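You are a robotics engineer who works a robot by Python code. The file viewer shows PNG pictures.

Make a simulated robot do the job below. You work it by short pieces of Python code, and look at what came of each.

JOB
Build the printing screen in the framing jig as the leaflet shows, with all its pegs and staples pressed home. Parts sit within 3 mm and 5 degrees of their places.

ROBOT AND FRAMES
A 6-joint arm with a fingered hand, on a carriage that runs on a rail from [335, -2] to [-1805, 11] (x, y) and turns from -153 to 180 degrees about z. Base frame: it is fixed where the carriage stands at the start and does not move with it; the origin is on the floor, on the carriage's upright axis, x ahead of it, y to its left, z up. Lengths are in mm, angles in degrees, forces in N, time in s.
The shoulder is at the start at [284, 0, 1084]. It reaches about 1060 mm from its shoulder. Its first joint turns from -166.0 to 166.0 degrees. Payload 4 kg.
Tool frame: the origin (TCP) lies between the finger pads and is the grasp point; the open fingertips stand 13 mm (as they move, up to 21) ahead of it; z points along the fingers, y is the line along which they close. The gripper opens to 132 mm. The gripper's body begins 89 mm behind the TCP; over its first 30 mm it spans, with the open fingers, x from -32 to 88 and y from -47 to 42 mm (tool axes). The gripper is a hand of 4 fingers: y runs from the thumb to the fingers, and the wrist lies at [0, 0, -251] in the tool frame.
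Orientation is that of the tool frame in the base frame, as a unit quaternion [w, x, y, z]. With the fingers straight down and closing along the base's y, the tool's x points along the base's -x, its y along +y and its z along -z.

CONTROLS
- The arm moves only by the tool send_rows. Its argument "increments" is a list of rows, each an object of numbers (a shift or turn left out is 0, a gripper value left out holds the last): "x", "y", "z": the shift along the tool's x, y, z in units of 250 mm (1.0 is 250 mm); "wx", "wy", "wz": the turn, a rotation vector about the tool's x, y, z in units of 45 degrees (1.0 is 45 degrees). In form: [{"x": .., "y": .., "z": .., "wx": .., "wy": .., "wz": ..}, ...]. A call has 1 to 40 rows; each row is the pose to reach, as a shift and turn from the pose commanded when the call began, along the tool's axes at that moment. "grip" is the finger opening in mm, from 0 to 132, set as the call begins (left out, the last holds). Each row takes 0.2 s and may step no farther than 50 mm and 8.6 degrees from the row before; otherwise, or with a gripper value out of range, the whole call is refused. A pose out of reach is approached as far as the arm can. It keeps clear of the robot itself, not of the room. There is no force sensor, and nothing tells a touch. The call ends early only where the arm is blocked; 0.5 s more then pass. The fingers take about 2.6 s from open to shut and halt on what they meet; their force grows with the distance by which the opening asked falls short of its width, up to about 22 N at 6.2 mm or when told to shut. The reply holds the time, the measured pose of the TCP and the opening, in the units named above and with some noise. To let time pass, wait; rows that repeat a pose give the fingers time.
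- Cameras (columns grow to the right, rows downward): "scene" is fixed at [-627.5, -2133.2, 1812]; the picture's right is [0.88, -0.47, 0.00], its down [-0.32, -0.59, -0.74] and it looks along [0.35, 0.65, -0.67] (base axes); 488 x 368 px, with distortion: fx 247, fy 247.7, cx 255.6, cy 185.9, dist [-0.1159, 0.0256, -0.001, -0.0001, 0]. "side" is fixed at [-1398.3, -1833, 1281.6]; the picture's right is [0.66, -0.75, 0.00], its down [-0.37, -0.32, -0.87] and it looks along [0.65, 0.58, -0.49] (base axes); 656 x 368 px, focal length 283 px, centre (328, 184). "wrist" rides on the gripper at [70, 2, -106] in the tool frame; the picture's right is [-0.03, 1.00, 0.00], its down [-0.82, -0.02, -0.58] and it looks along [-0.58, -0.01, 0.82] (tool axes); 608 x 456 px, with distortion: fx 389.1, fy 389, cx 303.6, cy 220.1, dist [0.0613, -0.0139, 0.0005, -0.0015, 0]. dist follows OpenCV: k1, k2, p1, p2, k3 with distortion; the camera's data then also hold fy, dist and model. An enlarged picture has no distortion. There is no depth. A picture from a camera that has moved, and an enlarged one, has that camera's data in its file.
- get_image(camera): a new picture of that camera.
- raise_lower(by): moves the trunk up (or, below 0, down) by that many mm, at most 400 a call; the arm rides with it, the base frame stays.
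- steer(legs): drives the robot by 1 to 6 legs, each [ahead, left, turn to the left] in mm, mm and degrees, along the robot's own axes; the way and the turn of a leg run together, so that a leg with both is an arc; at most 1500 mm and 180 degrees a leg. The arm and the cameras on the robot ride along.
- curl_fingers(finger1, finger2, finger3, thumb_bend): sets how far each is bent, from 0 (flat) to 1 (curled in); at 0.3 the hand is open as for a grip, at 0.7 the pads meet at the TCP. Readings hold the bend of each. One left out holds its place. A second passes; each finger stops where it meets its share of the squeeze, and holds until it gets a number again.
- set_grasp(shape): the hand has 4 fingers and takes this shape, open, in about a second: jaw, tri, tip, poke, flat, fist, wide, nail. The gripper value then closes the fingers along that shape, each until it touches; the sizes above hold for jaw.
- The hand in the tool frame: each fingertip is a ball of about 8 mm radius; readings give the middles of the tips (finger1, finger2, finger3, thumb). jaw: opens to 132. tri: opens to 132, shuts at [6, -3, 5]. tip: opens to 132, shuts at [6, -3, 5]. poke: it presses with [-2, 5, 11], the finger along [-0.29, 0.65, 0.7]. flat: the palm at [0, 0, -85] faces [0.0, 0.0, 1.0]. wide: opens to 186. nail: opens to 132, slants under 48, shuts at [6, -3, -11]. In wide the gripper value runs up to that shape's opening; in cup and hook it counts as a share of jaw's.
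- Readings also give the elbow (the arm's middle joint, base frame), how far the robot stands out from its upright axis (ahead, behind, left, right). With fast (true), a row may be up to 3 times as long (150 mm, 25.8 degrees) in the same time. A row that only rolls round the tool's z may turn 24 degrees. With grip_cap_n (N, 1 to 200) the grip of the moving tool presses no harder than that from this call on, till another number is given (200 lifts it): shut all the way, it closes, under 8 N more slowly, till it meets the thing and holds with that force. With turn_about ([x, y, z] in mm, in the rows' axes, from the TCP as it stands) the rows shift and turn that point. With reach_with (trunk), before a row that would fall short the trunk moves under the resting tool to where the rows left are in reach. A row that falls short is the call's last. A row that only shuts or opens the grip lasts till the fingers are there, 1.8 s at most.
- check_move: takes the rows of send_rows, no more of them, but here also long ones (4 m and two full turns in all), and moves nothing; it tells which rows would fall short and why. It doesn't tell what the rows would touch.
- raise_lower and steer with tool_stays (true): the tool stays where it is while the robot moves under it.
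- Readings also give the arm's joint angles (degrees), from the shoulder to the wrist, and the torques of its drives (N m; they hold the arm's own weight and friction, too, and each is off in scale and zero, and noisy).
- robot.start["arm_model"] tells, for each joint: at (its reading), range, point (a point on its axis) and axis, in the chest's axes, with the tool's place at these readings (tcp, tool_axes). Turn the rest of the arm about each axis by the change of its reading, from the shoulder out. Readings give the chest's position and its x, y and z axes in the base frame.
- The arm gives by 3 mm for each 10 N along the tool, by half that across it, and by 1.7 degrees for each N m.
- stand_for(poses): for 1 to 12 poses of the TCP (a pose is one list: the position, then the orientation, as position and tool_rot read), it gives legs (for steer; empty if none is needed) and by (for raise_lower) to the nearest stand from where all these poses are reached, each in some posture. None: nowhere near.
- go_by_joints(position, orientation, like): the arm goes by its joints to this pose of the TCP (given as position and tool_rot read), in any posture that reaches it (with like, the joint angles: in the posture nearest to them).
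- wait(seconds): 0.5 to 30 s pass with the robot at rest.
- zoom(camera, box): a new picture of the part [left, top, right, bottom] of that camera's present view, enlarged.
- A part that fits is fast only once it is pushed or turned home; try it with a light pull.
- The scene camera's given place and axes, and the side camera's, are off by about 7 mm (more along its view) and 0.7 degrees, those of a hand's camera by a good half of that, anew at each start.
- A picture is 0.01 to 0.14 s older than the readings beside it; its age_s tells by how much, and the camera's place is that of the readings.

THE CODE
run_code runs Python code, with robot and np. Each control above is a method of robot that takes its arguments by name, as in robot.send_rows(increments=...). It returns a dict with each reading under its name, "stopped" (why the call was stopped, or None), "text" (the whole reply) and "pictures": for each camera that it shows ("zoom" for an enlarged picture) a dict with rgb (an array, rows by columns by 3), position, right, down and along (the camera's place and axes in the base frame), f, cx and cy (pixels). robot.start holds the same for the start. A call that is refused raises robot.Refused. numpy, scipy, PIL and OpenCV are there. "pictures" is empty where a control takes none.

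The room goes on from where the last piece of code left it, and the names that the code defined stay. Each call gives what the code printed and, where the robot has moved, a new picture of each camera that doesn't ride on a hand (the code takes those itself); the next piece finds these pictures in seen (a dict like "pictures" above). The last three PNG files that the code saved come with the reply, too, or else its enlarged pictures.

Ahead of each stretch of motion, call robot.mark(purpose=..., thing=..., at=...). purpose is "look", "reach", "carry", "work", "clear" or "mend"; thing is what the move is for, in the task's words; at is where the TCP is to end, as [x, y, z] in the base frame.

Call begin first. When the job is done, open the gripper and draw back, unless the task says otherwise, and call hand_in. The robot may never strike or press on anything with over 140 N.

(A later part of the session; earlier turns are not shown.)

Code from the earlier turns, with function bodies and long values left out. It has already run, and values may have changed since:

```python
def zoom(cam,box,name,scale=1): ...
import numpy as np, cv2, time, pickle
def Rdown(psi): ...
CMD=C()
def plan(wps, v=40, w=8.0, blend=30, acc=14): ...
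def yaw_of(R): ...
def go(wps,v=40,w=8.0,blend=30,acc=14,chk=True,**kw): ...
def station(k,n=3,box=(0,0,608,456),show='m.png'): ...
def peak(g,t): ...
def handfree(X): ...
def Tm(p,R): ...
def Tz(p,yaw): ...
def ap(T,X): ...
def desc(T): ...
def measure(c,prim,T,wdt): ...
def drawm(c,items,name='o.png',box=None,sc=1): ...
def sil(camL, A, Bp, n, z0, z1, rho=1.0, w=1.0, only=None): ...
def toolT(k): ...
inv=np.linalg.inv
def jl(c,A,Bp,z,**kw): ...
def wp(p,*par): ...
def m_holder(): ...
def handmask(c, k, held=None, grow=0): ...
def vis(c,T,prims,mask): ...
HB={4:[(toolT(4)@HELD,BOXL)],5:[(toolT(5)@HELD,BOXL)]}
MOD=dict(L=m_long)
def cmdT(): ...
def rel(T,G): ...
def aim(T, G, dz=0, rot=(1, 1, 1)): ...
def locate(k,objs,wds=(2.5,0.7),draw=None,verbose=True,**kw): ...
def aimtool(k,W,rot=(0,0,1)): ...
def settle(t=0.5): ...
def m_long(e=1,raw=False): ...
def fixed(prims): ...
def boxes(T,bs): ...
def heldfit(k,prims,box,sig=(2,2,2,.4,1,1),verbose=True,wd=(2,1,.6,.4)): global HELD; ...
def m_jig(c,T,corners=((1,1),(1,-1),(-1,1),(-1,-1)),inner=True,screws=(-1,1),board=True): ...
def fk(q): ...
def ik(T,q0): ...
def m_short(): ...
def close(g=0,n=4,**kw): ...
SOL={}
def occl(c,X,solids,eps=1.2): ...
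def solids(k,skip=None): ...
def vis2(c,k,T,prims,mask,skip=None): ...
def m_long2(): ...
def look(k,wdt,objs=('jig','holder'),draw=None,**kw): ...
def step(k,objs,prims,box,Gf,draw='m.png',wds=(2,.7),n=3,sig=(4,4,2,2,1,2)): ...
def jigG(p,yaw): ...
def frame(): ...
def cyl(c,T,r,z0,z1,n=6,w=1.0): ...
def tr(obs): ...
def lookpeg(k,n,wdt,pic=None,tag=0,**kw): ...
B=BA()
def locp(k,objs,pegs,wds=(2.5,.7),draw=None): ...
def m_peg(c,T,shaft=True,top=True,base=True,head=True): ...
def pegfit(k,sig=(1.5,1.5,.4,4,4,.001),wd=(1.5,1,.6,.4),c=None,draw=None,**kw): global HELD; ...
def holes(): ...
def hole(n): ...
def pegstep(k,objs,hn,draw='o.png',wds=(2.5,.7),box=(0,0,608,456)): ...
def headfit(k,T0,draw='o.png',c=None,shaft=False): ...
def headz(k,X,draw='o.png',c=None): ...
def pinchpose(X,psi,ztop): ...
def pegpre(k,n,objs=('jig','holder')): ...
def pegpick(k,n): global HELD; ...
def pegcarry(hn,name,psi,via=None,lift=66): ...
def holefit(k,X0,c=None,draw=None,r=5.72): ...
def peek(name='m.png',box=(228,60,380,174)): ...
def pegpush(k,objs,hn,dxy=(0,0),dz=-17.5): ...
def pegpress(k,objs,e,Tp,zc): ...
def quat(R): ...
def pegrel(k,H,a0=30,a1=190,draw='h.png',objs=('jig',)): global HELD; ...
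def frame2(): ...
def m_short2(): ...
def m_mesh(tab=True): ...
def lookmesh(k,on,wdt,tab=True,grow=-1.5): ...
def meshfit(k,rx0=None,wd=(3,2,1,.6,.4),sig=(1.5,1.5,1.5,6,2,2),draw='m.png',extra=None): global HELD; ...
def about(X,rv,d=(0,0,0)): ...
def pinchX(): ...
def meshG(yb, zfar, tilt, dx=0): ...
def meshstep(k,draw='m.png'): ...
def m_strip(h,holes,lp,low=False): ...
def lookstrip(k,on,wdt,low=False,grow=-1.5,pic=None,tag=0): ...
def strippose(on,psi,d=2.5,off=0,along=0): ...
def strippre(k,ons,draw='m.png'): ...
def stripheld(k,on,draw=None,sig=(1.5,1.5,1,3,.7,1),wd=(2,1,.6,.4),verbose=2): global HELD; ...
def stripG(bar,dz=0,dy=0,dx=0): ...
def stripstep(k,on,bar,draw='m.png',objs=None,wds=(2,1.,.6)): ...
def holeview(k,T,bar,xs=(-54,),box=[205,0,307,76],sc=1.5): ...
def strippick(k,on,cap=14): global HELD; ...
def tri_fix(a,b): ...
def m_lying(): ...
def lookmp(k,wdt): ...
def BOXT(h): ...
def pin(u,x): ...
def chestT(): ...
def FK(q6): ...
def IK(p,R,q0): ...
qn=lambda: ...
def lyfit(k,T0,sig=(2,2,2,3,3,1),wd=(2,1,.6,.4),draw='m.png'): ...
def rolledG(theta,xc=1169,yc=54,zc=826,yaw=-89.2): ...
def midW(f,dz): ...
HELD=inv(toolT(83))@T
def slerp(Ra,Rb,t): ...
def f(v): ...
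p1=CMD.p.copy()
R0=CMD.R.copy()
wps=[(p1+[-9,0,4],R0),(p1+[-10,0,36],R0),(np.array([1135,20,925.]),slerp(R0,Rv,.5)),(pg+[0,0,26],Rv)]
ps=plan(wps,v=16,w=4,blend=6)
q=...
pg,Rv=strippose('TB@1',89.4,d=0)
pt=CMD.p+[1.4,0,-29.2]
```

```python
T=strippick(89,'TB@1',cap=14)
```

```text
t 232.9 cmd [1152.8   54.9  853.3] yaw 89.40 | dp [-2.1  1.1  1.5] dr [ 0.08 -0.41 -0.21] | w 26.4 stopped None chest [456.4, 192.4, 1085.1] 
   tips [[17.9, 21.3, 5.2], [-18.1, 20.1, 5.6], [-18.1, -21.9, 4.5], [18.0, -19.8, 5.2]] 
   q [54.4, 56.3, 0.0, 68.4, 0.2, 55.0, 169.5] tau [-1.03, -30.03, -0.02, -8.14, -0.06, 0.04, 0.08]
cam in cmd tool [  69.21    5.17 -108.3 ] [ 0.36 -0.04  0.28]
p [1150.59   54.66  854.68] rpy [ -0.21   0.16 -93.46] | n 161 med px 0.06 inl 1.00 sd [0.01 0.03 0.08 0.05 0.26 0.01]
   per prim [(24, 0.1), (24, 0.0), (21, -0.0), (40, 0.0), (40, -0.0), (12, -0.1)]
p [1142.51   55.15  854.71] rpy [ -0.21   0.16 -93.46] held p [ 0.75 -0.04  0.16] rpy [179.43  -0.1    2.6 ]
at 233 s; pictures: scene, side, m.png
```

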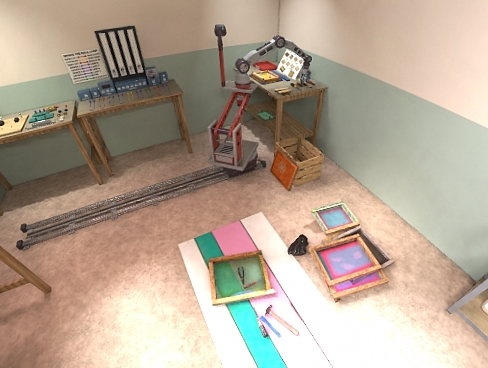

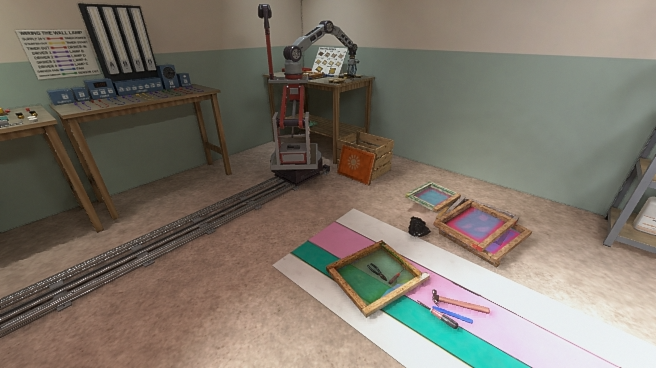

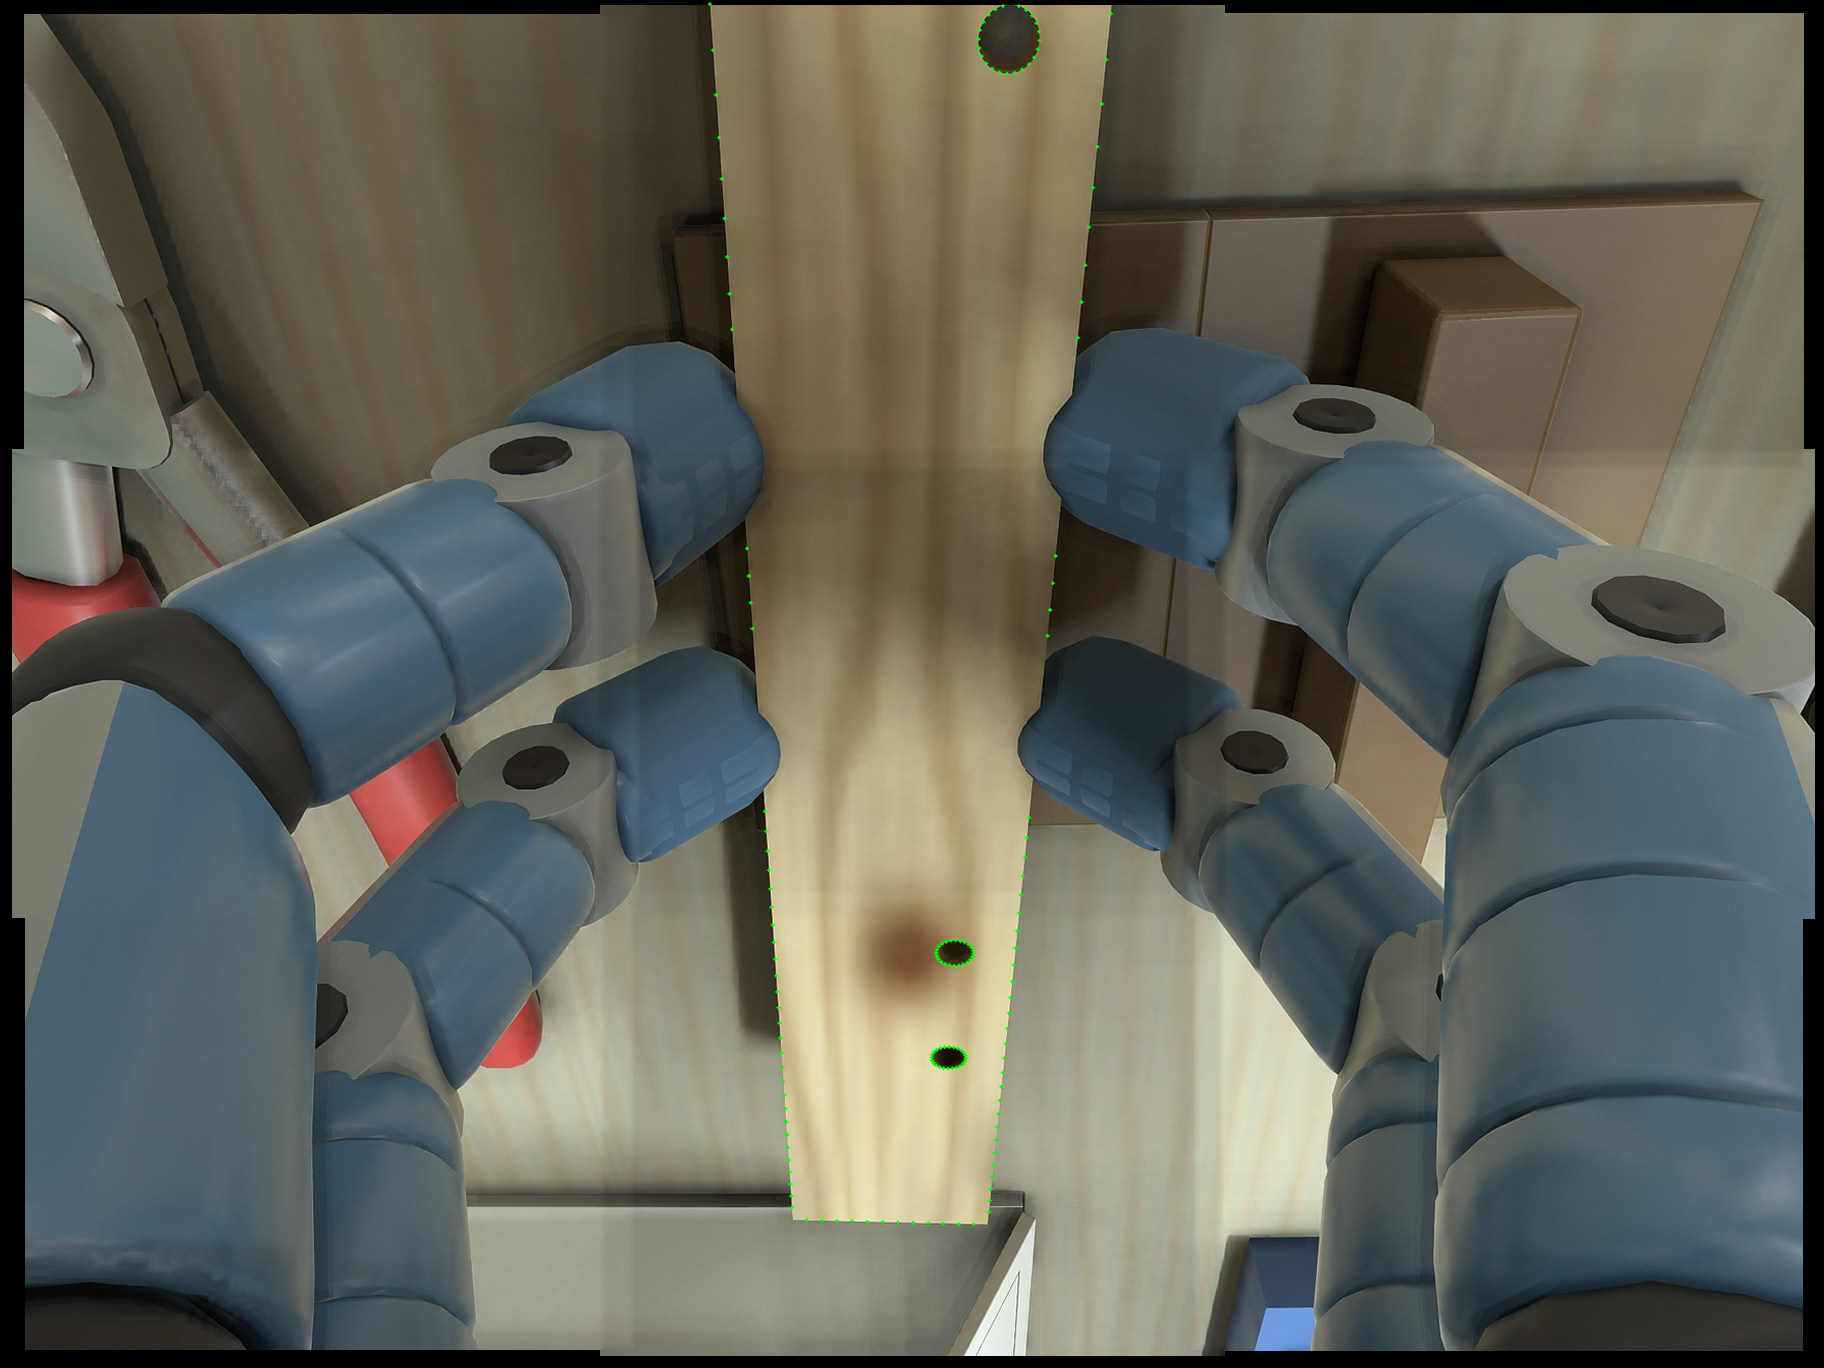

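```python
G=stripG('L1p',dz=32,dy=2.0)
Tt=G@inv(HELD);print(desc(Tt))
robot.mark(purpose="carry",thing="second long strip",at=[float(x) for x in np.round(Tt[:3,3])])
r=go([(CMD.p+[-2,0,40],CMD.R)],v=14,w=4,acc=6)
s=station(90,show=None);B.add_station(90,s)
T=stripheld(90,'T',wd=(4,3,2,1,.6,.4));print('held',desc(HELD@Tz([0,8.1,0],0)));B.cam.pop(90)
Tt=G@inv(HELD);print(desc(Tt))
ya=yaw_of(Tt[:3,:3]);print(ya)
```

```text
p [963.76 438.15 905.11] rpy [-179.44   -0.13   92.27]
t 234.3 cmd [1150.8   54.9  893.3] yaw 89.40 | dp [-1.6 -1.   2.9] dr [ 0.08 -0.41 -0.21] | w 26.4 stopped None chest [456.3, 192.4, 1085.1] 
   tips [[17.9, 21.3, 5.2], [-18.1, 20.1, 5.6], [-18.1, -21.9, 4.5], [18.0, -19.8, 5.2]] 
   q [54.6, 53.1, 0.0, 68.0, 0.2, 58.5, 169.3] tau [-1.03, -29.64, 0.11, -8.51, -0.08, 0.13, 0.1]
cam in cmd tool [  71.09    3.75 -107.7 ] [ 0.37 -0.06  0.27]
p [1149.6    52.91  894.7 ] rpy [ -0.24   0.19 -93.46] | n 160 med px 0.08 inl 0.99 sd [0.02 0.03 0.08 0.05 0.26 0.01]
   per prim [(24, 0.1), (24, 0.0), (21, -0.1), (39, 0.1), (40, -0.1), (12, -0.1)]
held p [ 0.75 -0.07  0.18] rpy [179.39  -0.11   2.6 ]
p [963.79 438.16 905.14] rpy [-179.39   -0.14   92.26]
-87.73596062417938
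at 234 s; pictures: scene, side, 1292_zoom.png, 1293_zoom.png, 1294_zoom.png
```

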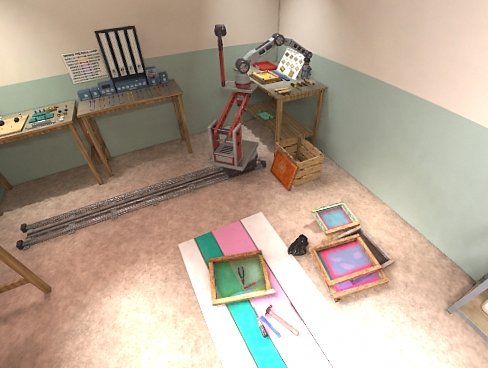

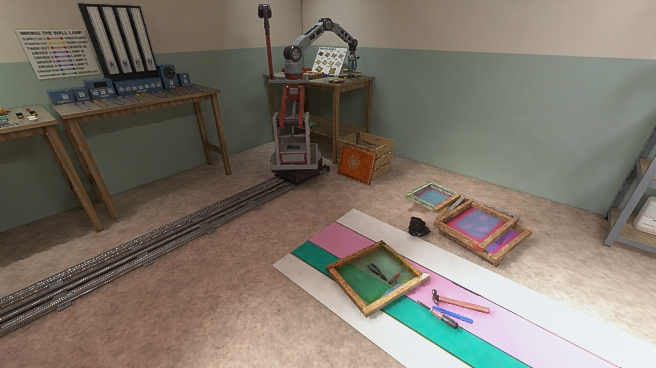

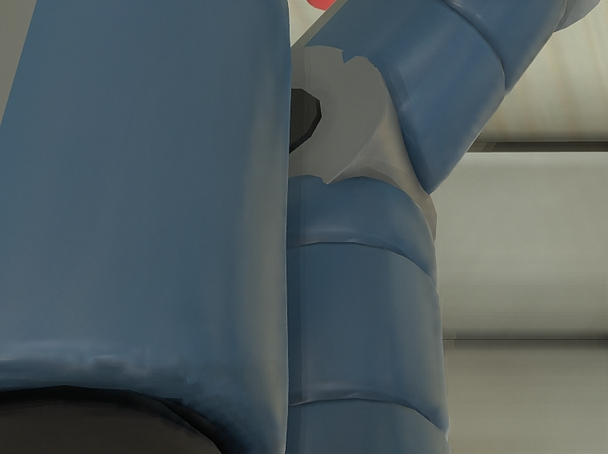

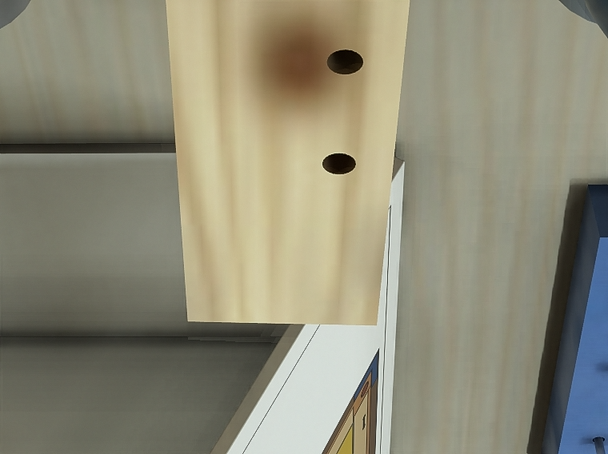

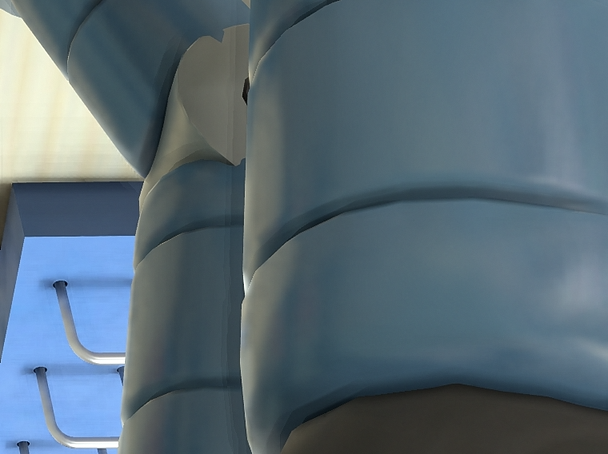

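```python
wps=[(np.array([1095,105,922.]),Rdown(130)),(np.array([1015,230,928.]),Rdown(195)),(np.array([968,400,922.]),Rdown(262)),(Tt[:3,3]+[0,0,2],Tt[:3,:3])]
ps=plan(wps,v=26,w=7,blend=30,acc=8)
Cs=np.array([[sx*119.1,y,z] for sx in np.linspace(-1,1,9) for y,z in ((-8,-9),(24.2,-28),(24.2,0),(-8,0))])
def leafclear(P):
    dx=(1131.8+0.58*(P[:,2]-822)+0.02*(P[:,1]-430)-P[:,0])*0.865;dy=np.maximum(np.maximum(228-P[:,1],P[:,1]-622),0)
    return np.min(np.hypot(np.maximum(dx,0),dy))
print(len(ps),[int(leafclear(ap(Tm(p,R)@HELD,Cs))) for p,R in ps],min(ap(Tm(p,R)@HELD,Cs)[:,2].min() for p,R in ps[4:]))
r=go(wps,v=26,w=7,blend=30,acc=8)
assert r['gripper_width']>24
T,G=stripstep(91,'T','L1p',objs=('jig','S2p','S1p','L1p','holder'))
```

```text
29 [53, 47, 44, 53, 71, 89, 102, 109, 110, 104, 92, 75, 54, 28, 21, 31, 42, 52, 60, 70, 82, 94, 108, 123, 138, 153, 163, 168, 168] 878.946921135488
t 240.5 cmd [963.8 438.2 907.1] yaw -87.74 | dp [-0.6  1.1  0.7] dr [ 0.04 -0.28 -0.16] | w 26.4 stopped None chest [456.4, 192.4, 1085.1] 
   tips [[17.9, 21.3, 5.2], [-17.3, 20.7, 4.4], [-17.8, -22.7, 3.8], [18.0, -19.8, 5.2]] 
   q [17.4, 35.4, 0.0, 101.6, 0.4, 43.3, 23.4] tau [-0.94, -23.21, -0.04, -7.21, -0.05, 0.11, 0.0]
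cam in cmd tool [  69.5     0.62 -106.6 ] [-0.34  0.05  0.11]
mount [1.94 2.43 1.94] [ 0.8  -0.19 -0.08]
91 -rep [-0.48  0.72  0.15] [ 0.01  0.01 -0.07] -read [-0.36 -0.54 -0.18]  tool-cmd [-0.95  0.61  0.48] [ 0.07 -0.33 -0.18]
('jig', 91, 0) [(2, 0.3), (16, 0.1), (1, 0.2), (18, -0.2)]
('S2p', 91, 0) [(20, 0.2), (14, -0.4), (9, -0.0)]
('S1p', 91, 0) []
('L1p', 91, 0) [(31, -0.1)]
('holder', 91, 0) [(21, 0.0), (34, -0.0), (8, 0.1)]
p [962.84 439.57 907.48] rpy [-0.17  0.06 89.64] | n 160 med px 0.07 inl 1.00 sd [0.02 0.03 0.08 0.05 0.26 0.01]
   per prim [(24, 0.1), (24, 0.0), (21, -0.0), (39, 0.0), (40, -0.0), (12, -0.1)]
off [-2.85  0.68 34.56] deg [-0.06 -0.18 -0.04] held p [0.8  0.03 0.14] rpy [179.55  -0.25   2.45]
at 240 s; pictures: scene, side, m.png
```

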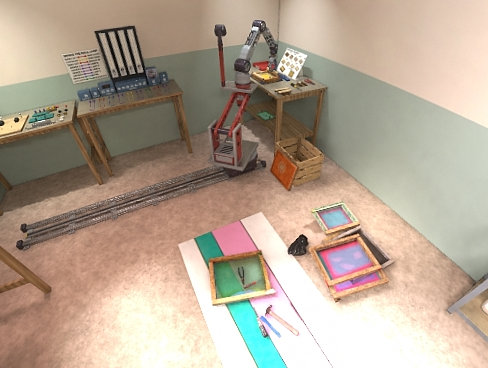

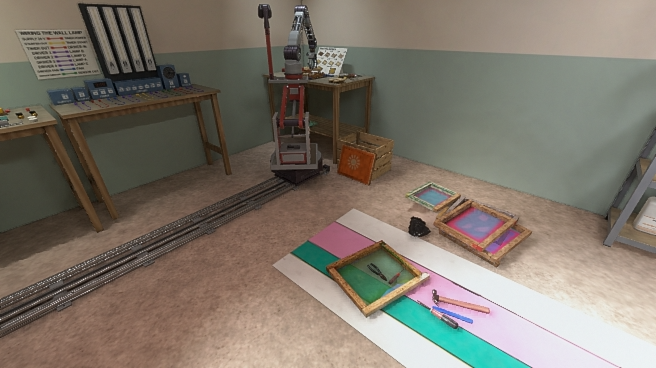

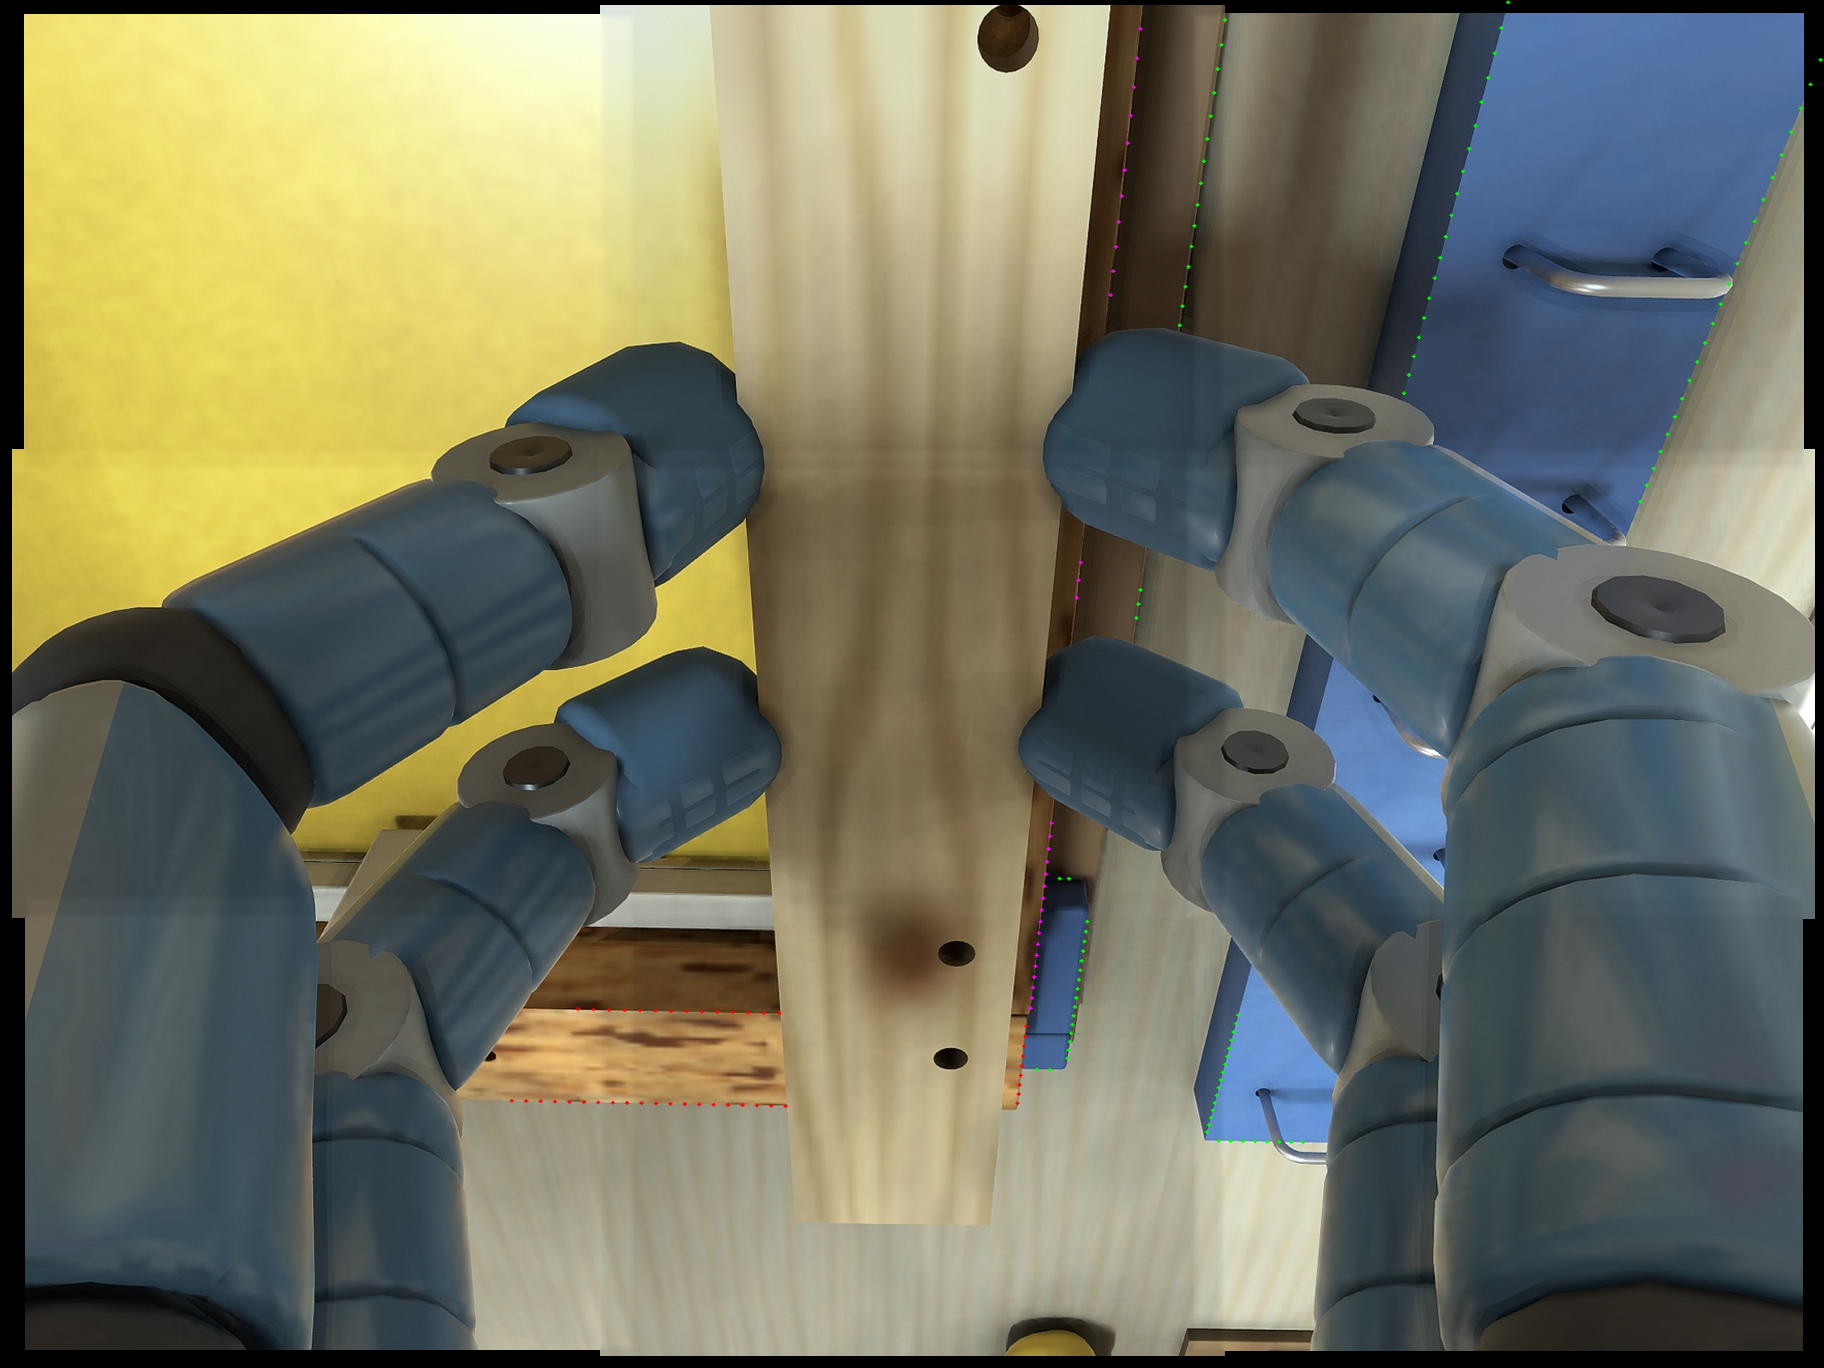

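```python
r=go([aim(T,stripG('L1p',dz=22,dy=1.8))],v=10,w=3,acc=5)
T,G=stripstep(92,'T','L1p',objs=('jig','S2p','L1p','holder'),draw='x.png')
import os;os.remove('x.png');zoom('wrist',[200,270,400,420],'m.png')
```

```text
t 241.3 cmd [964.8 437.5 894.6] yaw -87.70 | dp [-1.3  0.8  1. ] dr [ 0.05 -0.38 -0.03] | w 26.4 stopped None chest [456.4, 192.4, 1085.1] 
   tips [[17.9, 21.3, 5.2], [-17.3, 20.7, 4.4], [-17.8, -22.7, 3.8], [18.0, -19.8, 5.2]] 
   q [17.6, 36.7, 0.0, 101.6, 0.4, 42.0, 23.2] tau [-0.41, -23.87, 0.18, -7.3, 0.08, -0.01, 0.04]
cam in cmd tool [  69.28    1.07 -106.77] [-0.39 -0.06  0.22]
mount [1.94 2.42 1.93] [ 0.8  -0.19 -0.08]
92 -rep [-0.21  0.9   0.14] [ 0.01 -0.02 -0.03] -read [ 1.18 -0.42 -0.25]  tool-cmd [-0.17  0.4   0.75] [-0.03 -0.41 -0.25]
('jig', 92, 0) [(2, 0.3), (16, 0.2), (2, -0.7), (19, -0.0)]
('S2p', 92, 0) [(20, 0.2), (15, -0.3), (9, -0.1)]
('L1p', 92, 0) [(33, -0.0)]
('holder', 92, 0) [(15, -0.0), (36, -0.0), (6, 0.0)]
p [964.69 438.69 895.22] rpy [-0.05  0.09 89.61] | n 160 med px 0.06 inl 1.00 sd [0.02 0.03 0.08 0.05 0.26 0.01]
   per prim [(24, 0.1), (24, 0.0), (21, -0.0), (39, 0.0), (40, -0.0), (12, -0.1)]
off [-1.01 -0.18 22.29] deg [-0.09 -0.05 -0.07] held p [0.81 0.04 0.13] rpy [179.57  -0.24   2.45]
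at 241 s; pictures: scene, side, m.png
```

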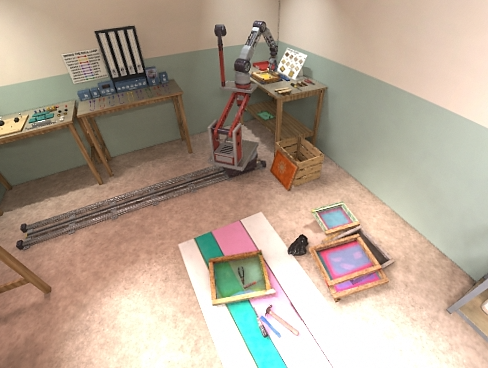

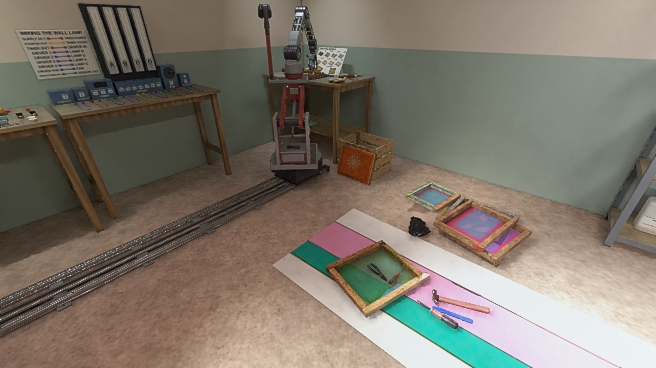

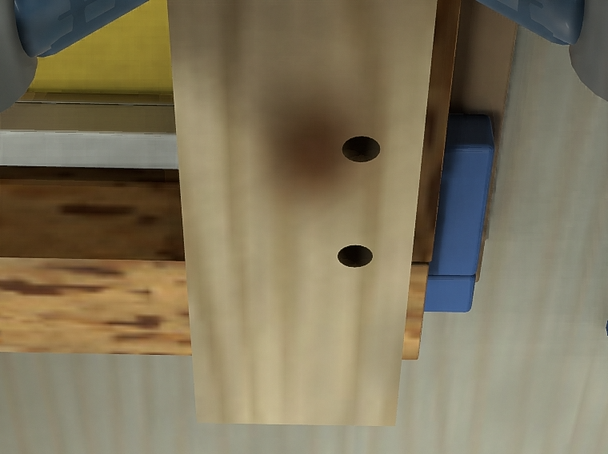

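```python
r=go([aim(T,stripG('L1p',dz=4.0,dy=0.9),rot=(0,0,0))],v=7,w=3,acc=4)
T,G=stripstep(93,'T','L1p',objs=('jig','S2p','L1p','holder'),draw='m.png')
```

```text
t 242.4 cmd [965.  437.7 876.3] yaw -87.70 | dp [-0.5  1.1  1.3] dr [-0.11 -0.38 -0.03] | w 26.4 stopped None chest [456.4, 192.4, 1085.1] 
   tips [[17.9, 21.3, 5.2], [-17.3, 20.7, 4.4], [-17.8, -22.7, 3.8], [18.0, -19.8, 5.2]] 
   q [17.6, 38.4, 0.0, 101.9, 0.4, 40.0, 23.2] tau [-0.82, -24.13, 0.07, -7.03, 0.05, 0.03, 0.12]
cam in cmd tool [  68.98    1.44 -107.06] [-0.47 -0.12  0.27]
mount [1.94 2.42 1.93] [ 0.8  -0.19 -0.08]
93 -rep [-0.47  1.09 -0.15] [ 0.03  0.02 -0.01] -read [ 0.46 -0.92 -0.49]  tool-cmd [0.01 0.22 0.8 ] [-0.08 -0.45 -0.28]
('jig', 93, 0) [(2, 0.1), (16, -0.0), (2, -0.3), (23, -0.2)]
('S2p', 93, 0) [(21, 0.2), (17, -0.2), (9, -0.2)]
('L1p', 93, 0) [(36, 0.0)]
('holder', 93, 0) [(6, 0.0), (39, -0.1), (3, -0.3)]
p [964.96 438.69 876.98] rpy [-0.02  0.15 89.58] | n 160 med px 0.05 inl 1.00 sd [0.02 0.03 0.08 0.05 0.26 0.01]
   per prim [(24, 0.1), (24, 0.0), (21, -0.0), (39, -0.0), (40, 0.0), (12, -0.0)]
off [-0.72 -0.17  4.04] deg [-0.15 -0.02 -0.09] held p [0.81 0.03 0.13] rpy [179.64  -0.25   2.45]
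at 242 s; pictures: scene, side, m.png
```

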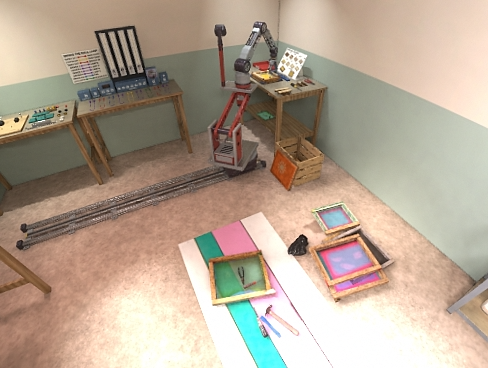

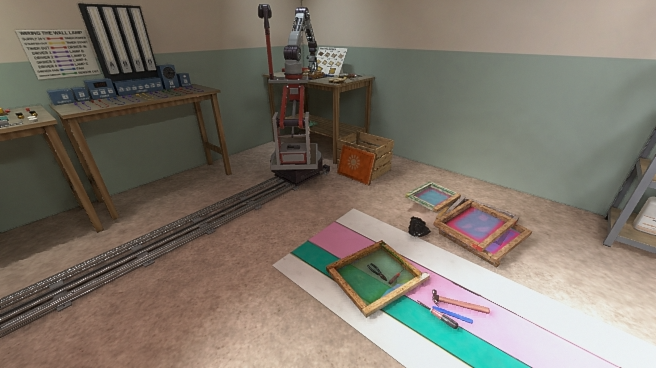

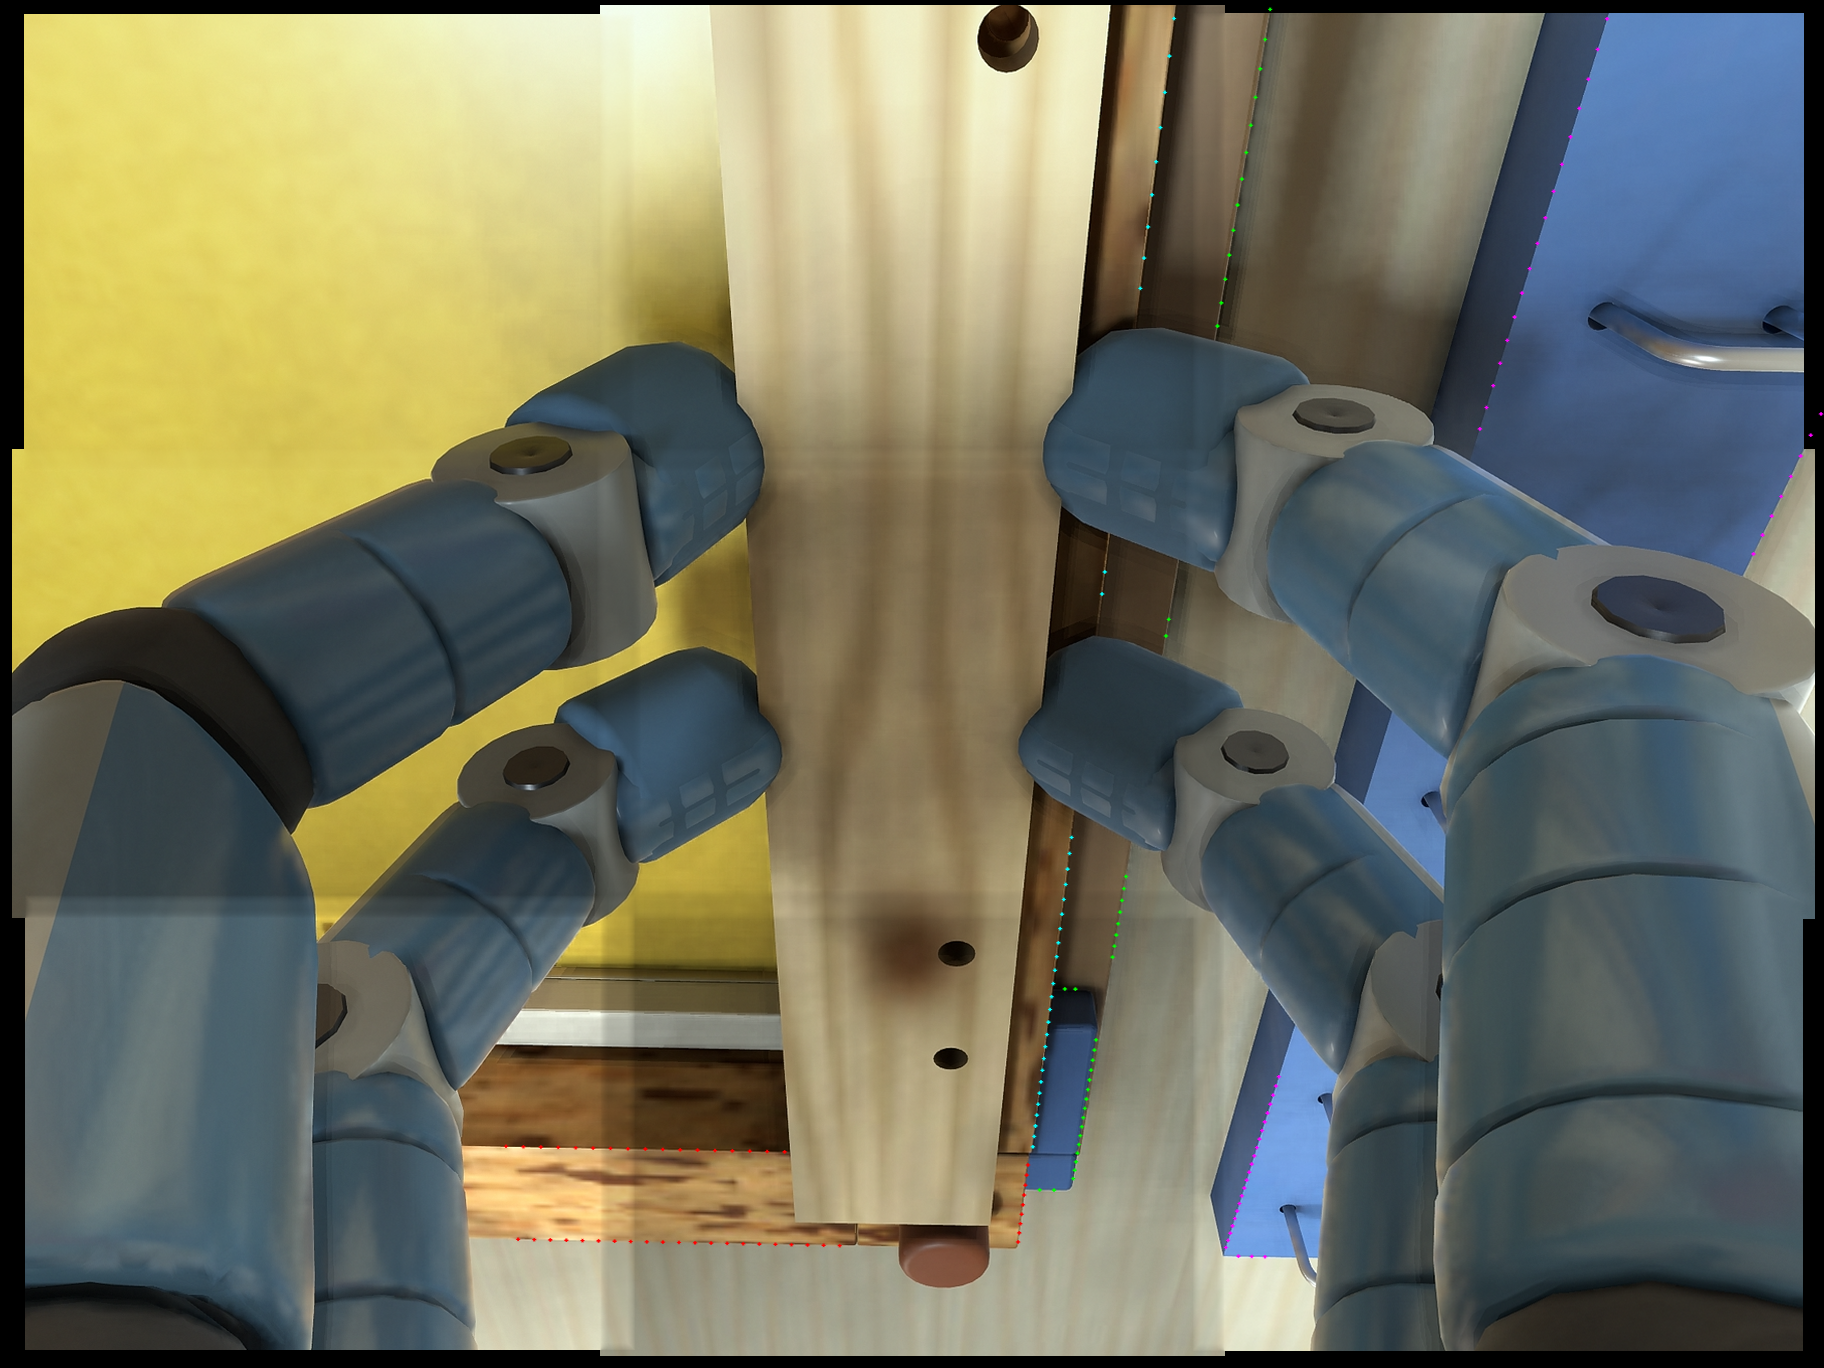

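```python
r=go([aim(T,stripG('L1p',dz=2.6,dy=-0.3),rot=(0,0,1))],v=4,w=3,acc=4)
T,G=stripstep(94,'T','L1p',objs=('jig','S2p','L1p','holder'),draw='x.png');os.remove('x.png')
holeview(94,T,'L1p',xs=(54,),box=[285,0,387,76])
```

```text
t 242.9 cmd [966.  437.8 874.9] yaw -87.61 | dp [ 1.1 -0.   1.5] dr [-0.11 -0.38 -0.12] | w 26.5 stopped None chest [456.3, 192.4, 1085.2] 
   tips [[17.9, 21.3, 5.2], [-17.9, 19.6, 5.6], [-17.8, -22.7, 3.8], [18.0, -19.8, 5.2]] 
   q [17.7, 38.6, 0.0, 101.5, 0.4, 40.2, 23.1] tau [-0.43, -23.92, 0.03, -7.51, -0.02, -0.19, 0.07]
cam in cmd tool [  69.7     1.95 -107.8 ] [-0.47 -0.2   0.34]
mount [1.93 2.41 1.93] [ 0.81 -0.19 -0.08]
94 -rep [-0.17  0.65  0.15] [ 0.06 -0.04 -0.02] -read [-0.3   0.46  0.37]  tool-cmd [0.82 0.44 1.89] [-0.12 -0.52 -0.36]
('jig', 94, 0) [(2, -0.3), (16, 0.6), (2, 1.0), (24, 0.8)]
('S2p', 94, 0) [(20, 0.1), (17, -0.1), (9, 0.7), (2, 2.1)]
('L1p', 94, 0) [(36, -0.8)]
('holder', 94, 0) [None, (6, -0.5), (38, 0.0), (4, -1.0)]
p [966.71 439.07 876.67] rpy [-0.04  0.22 89.64] | n 160 med px 0.06 inl 1.00 sd [0.02 0.03 0.08 0.05 0.26 0.01]
   per prim [(24, 0.1), (24, 0.0), (21, -0.0), (39, -0.0), (40, -0.0), (12, -0.1)]
off [0.99 0.22 3.76] deg [-0.23 -0.04 -0.03] held p [ 0.81 -0.06  0.1 ] rpy [179.69  -0.29   2.4 ]
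at 243 s; pictures: scene, side, b.png
```

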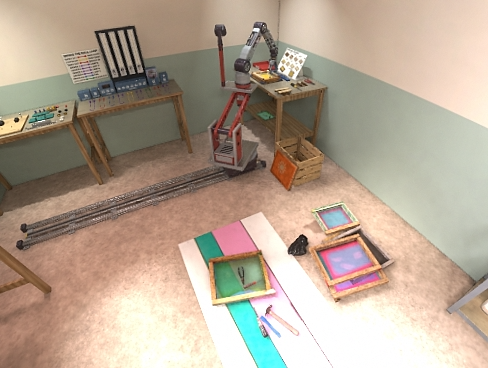

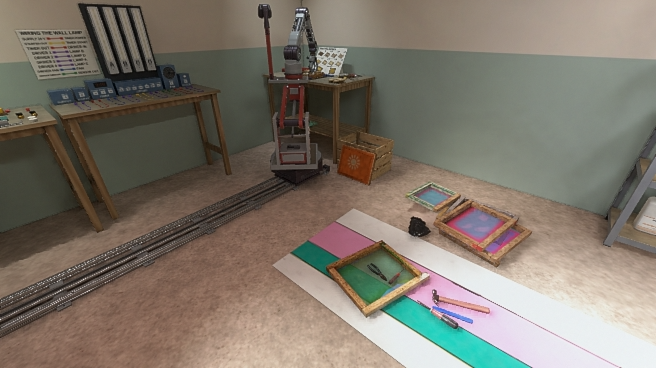

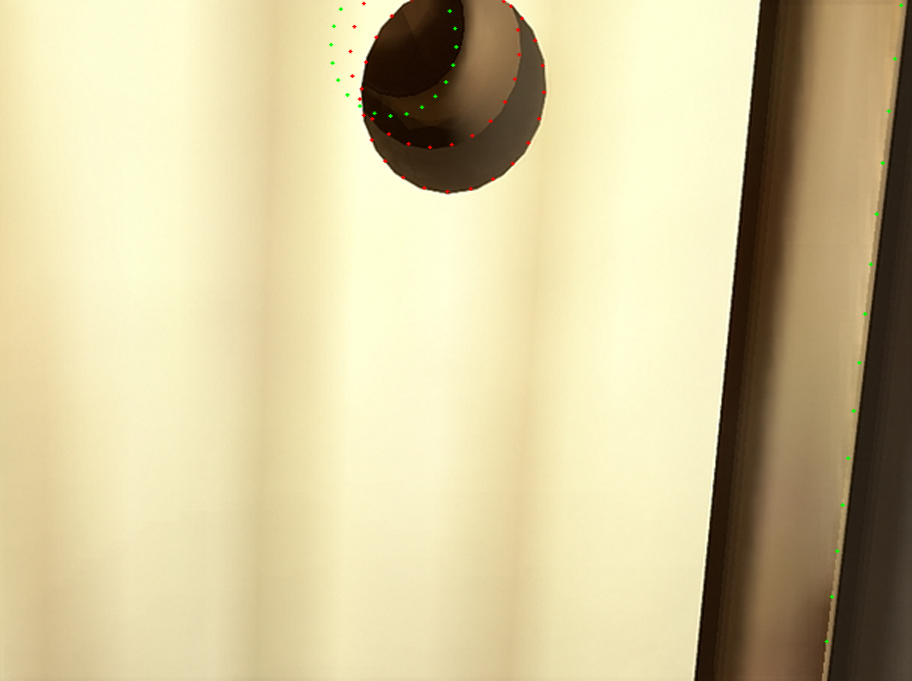

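```python
robot.mark(purpose="clear",thing="second long strip",at=[float(x) for x in np.round(CMD.p)])
r=close(38,n=2)
HELD0=HELD.copy()
HELD=inv(toolT(94))@stripG('L1p',dy=-0.3)
T,G=stripstep(95,'T','L1p',objs=('jig','S2p','L1p','holder'),draw='x.png');os.remove('x.png')
holeview(95,T,'L1p',xs=(54,),box=[285,0,387,76])
```

```text
t 244.6 cmd [966.  437.8 874.9] yaw -87.61 | dp [0.1 0.9 0. ] dr [-0.03 -0.46 -0.29] | w 38.7 stopped None chest [456.3, 192.4, 1085.1] 
   tips [[17.5, 27.1, 5.7], [-17.4, 26.7, 5.7], [-17.7, -26.8, 5.0], [17.6, -27.0, 5.1]] 
   q [17.7, 38.7, 0.0, 101.5, 0.5, 40.0, 23.1] tau [-1.01, -23.77, 0.08, -6.63, -0.03, 0.07, 0.1]
cam in cmd tool [  71.24    3.53 -107.02] [-0.39 -0.09  0.35]
mount [1.91 2.42 1.94] [ 0.81 -0.19 -0.07]
95 -rep [-1.49 -0.34  0.38] [ 0.   -0.04 -0.01] -read [0.72 0.26 1.24]  tool-cmd [0.85 1.14 1.27] [-0.07 -0.43 -0.36]
('jig', 95, 0) [(2, 0.4), (16, 0.6), (1, -1.0), (26, 1.2)]
('S2p', 95, 0) [(21, -0.1), (19, 0.0), (9, 0.7), (4, 2.4)]
('L1p', 95, 0) [(41, -0.4)]
('holder', 95, 0) [None, (5, -0.6), (43, 0.0), (6, -0.2)]
p [966.01 439.71 873.62] rpy [-0.21  0.04 89.62] | n 176 med px 0.06 inl 1.00 sd [0.01 0.04 0.08 0.05 0.26 0.01]
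   per prim [(24, 0.1), (24, 0.1), (19, -0.0), (52, 0.0), (45, -0.0), (12, -0.0)]
off [0.24 0.85 0.78] deg [-0.05 -0.21 -0.05] held p [ 0.77 -0.77  2.52] rpy [179.44  -0.15   2.41]
at 245 s; pictures: scene, side, b.png
```

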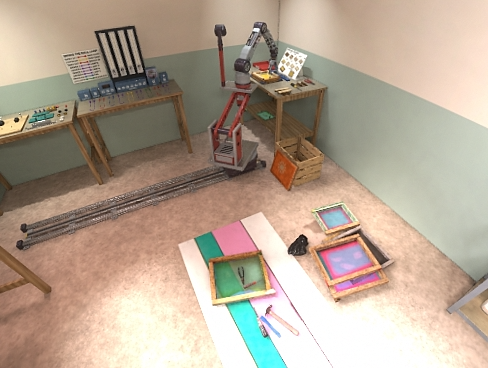

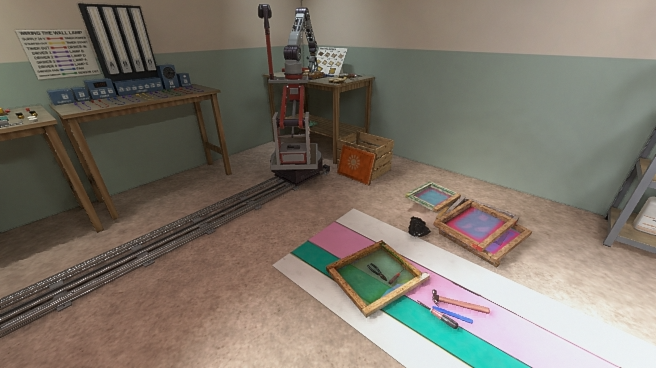

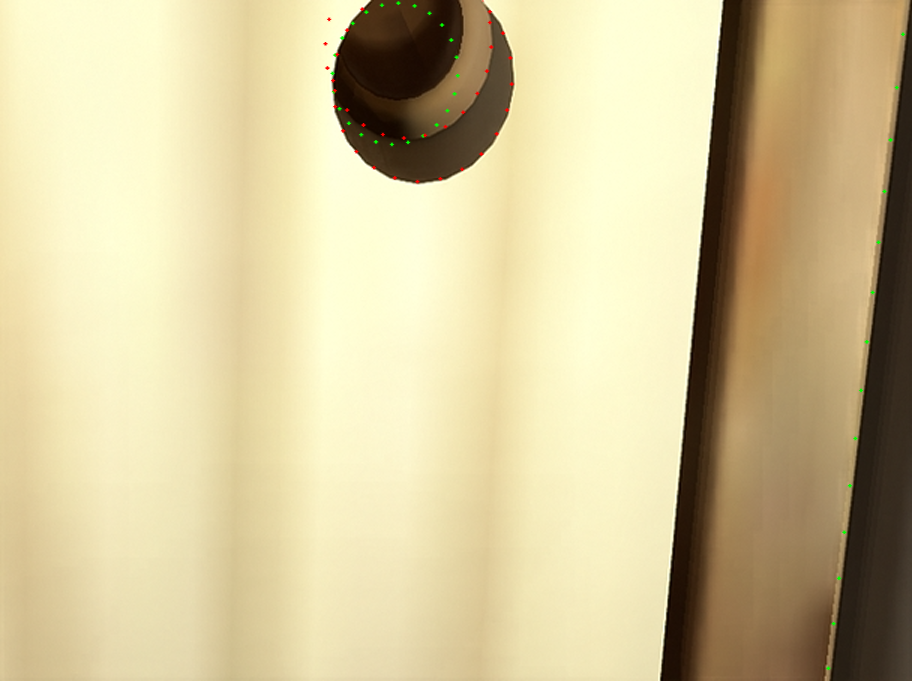

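```python
print(type(B.eo), list(B.eo.keys())[-5:])
for k in (94,95):
    for key in [e for e in B.eo if e[1]==k]: B.eo.pop(key)
    B.cam.pop(k);HB.pop(k,None)
B.obj['TB']=dict(T=stripG('L1p',dy=-0.3,dx=-0.3),lev=('bartop',21.2,0.4));SOL['TB']=(BOXT(119.1),95,1e9)
SOL['TB@1']=(SOL['TB@1'][0],86,88)
print([k for k in (25,26,48,49,55) if k in B.cam])
for nm,y in (('UA@0',-4.6),('UB@0',-64.7)):
    B.obj[nm]=dict(T=Tz([810,y-8.1,853.9],0),lev=('bartop',2,1.5))
for k,nm in ((25,'a.png'),(48,'b.png'),(55,'c.png')):
    c=B.C(k);drawm(c,[(B.obj[o]['T'],fixed(MOD['U']())) for o in ('UA@0','UB@0')],nm,sc=0.7)
```

```text
<class 'dict'> [('holder', 94, 0), ('jig', 95, 0), ('S2p', 95, 0), ('L1p', 95, 0), ('holder', 95, 0)]
[25, 26, 48, 49, 55]
at 245 s; pictures: a.png, b.png, c.png
```

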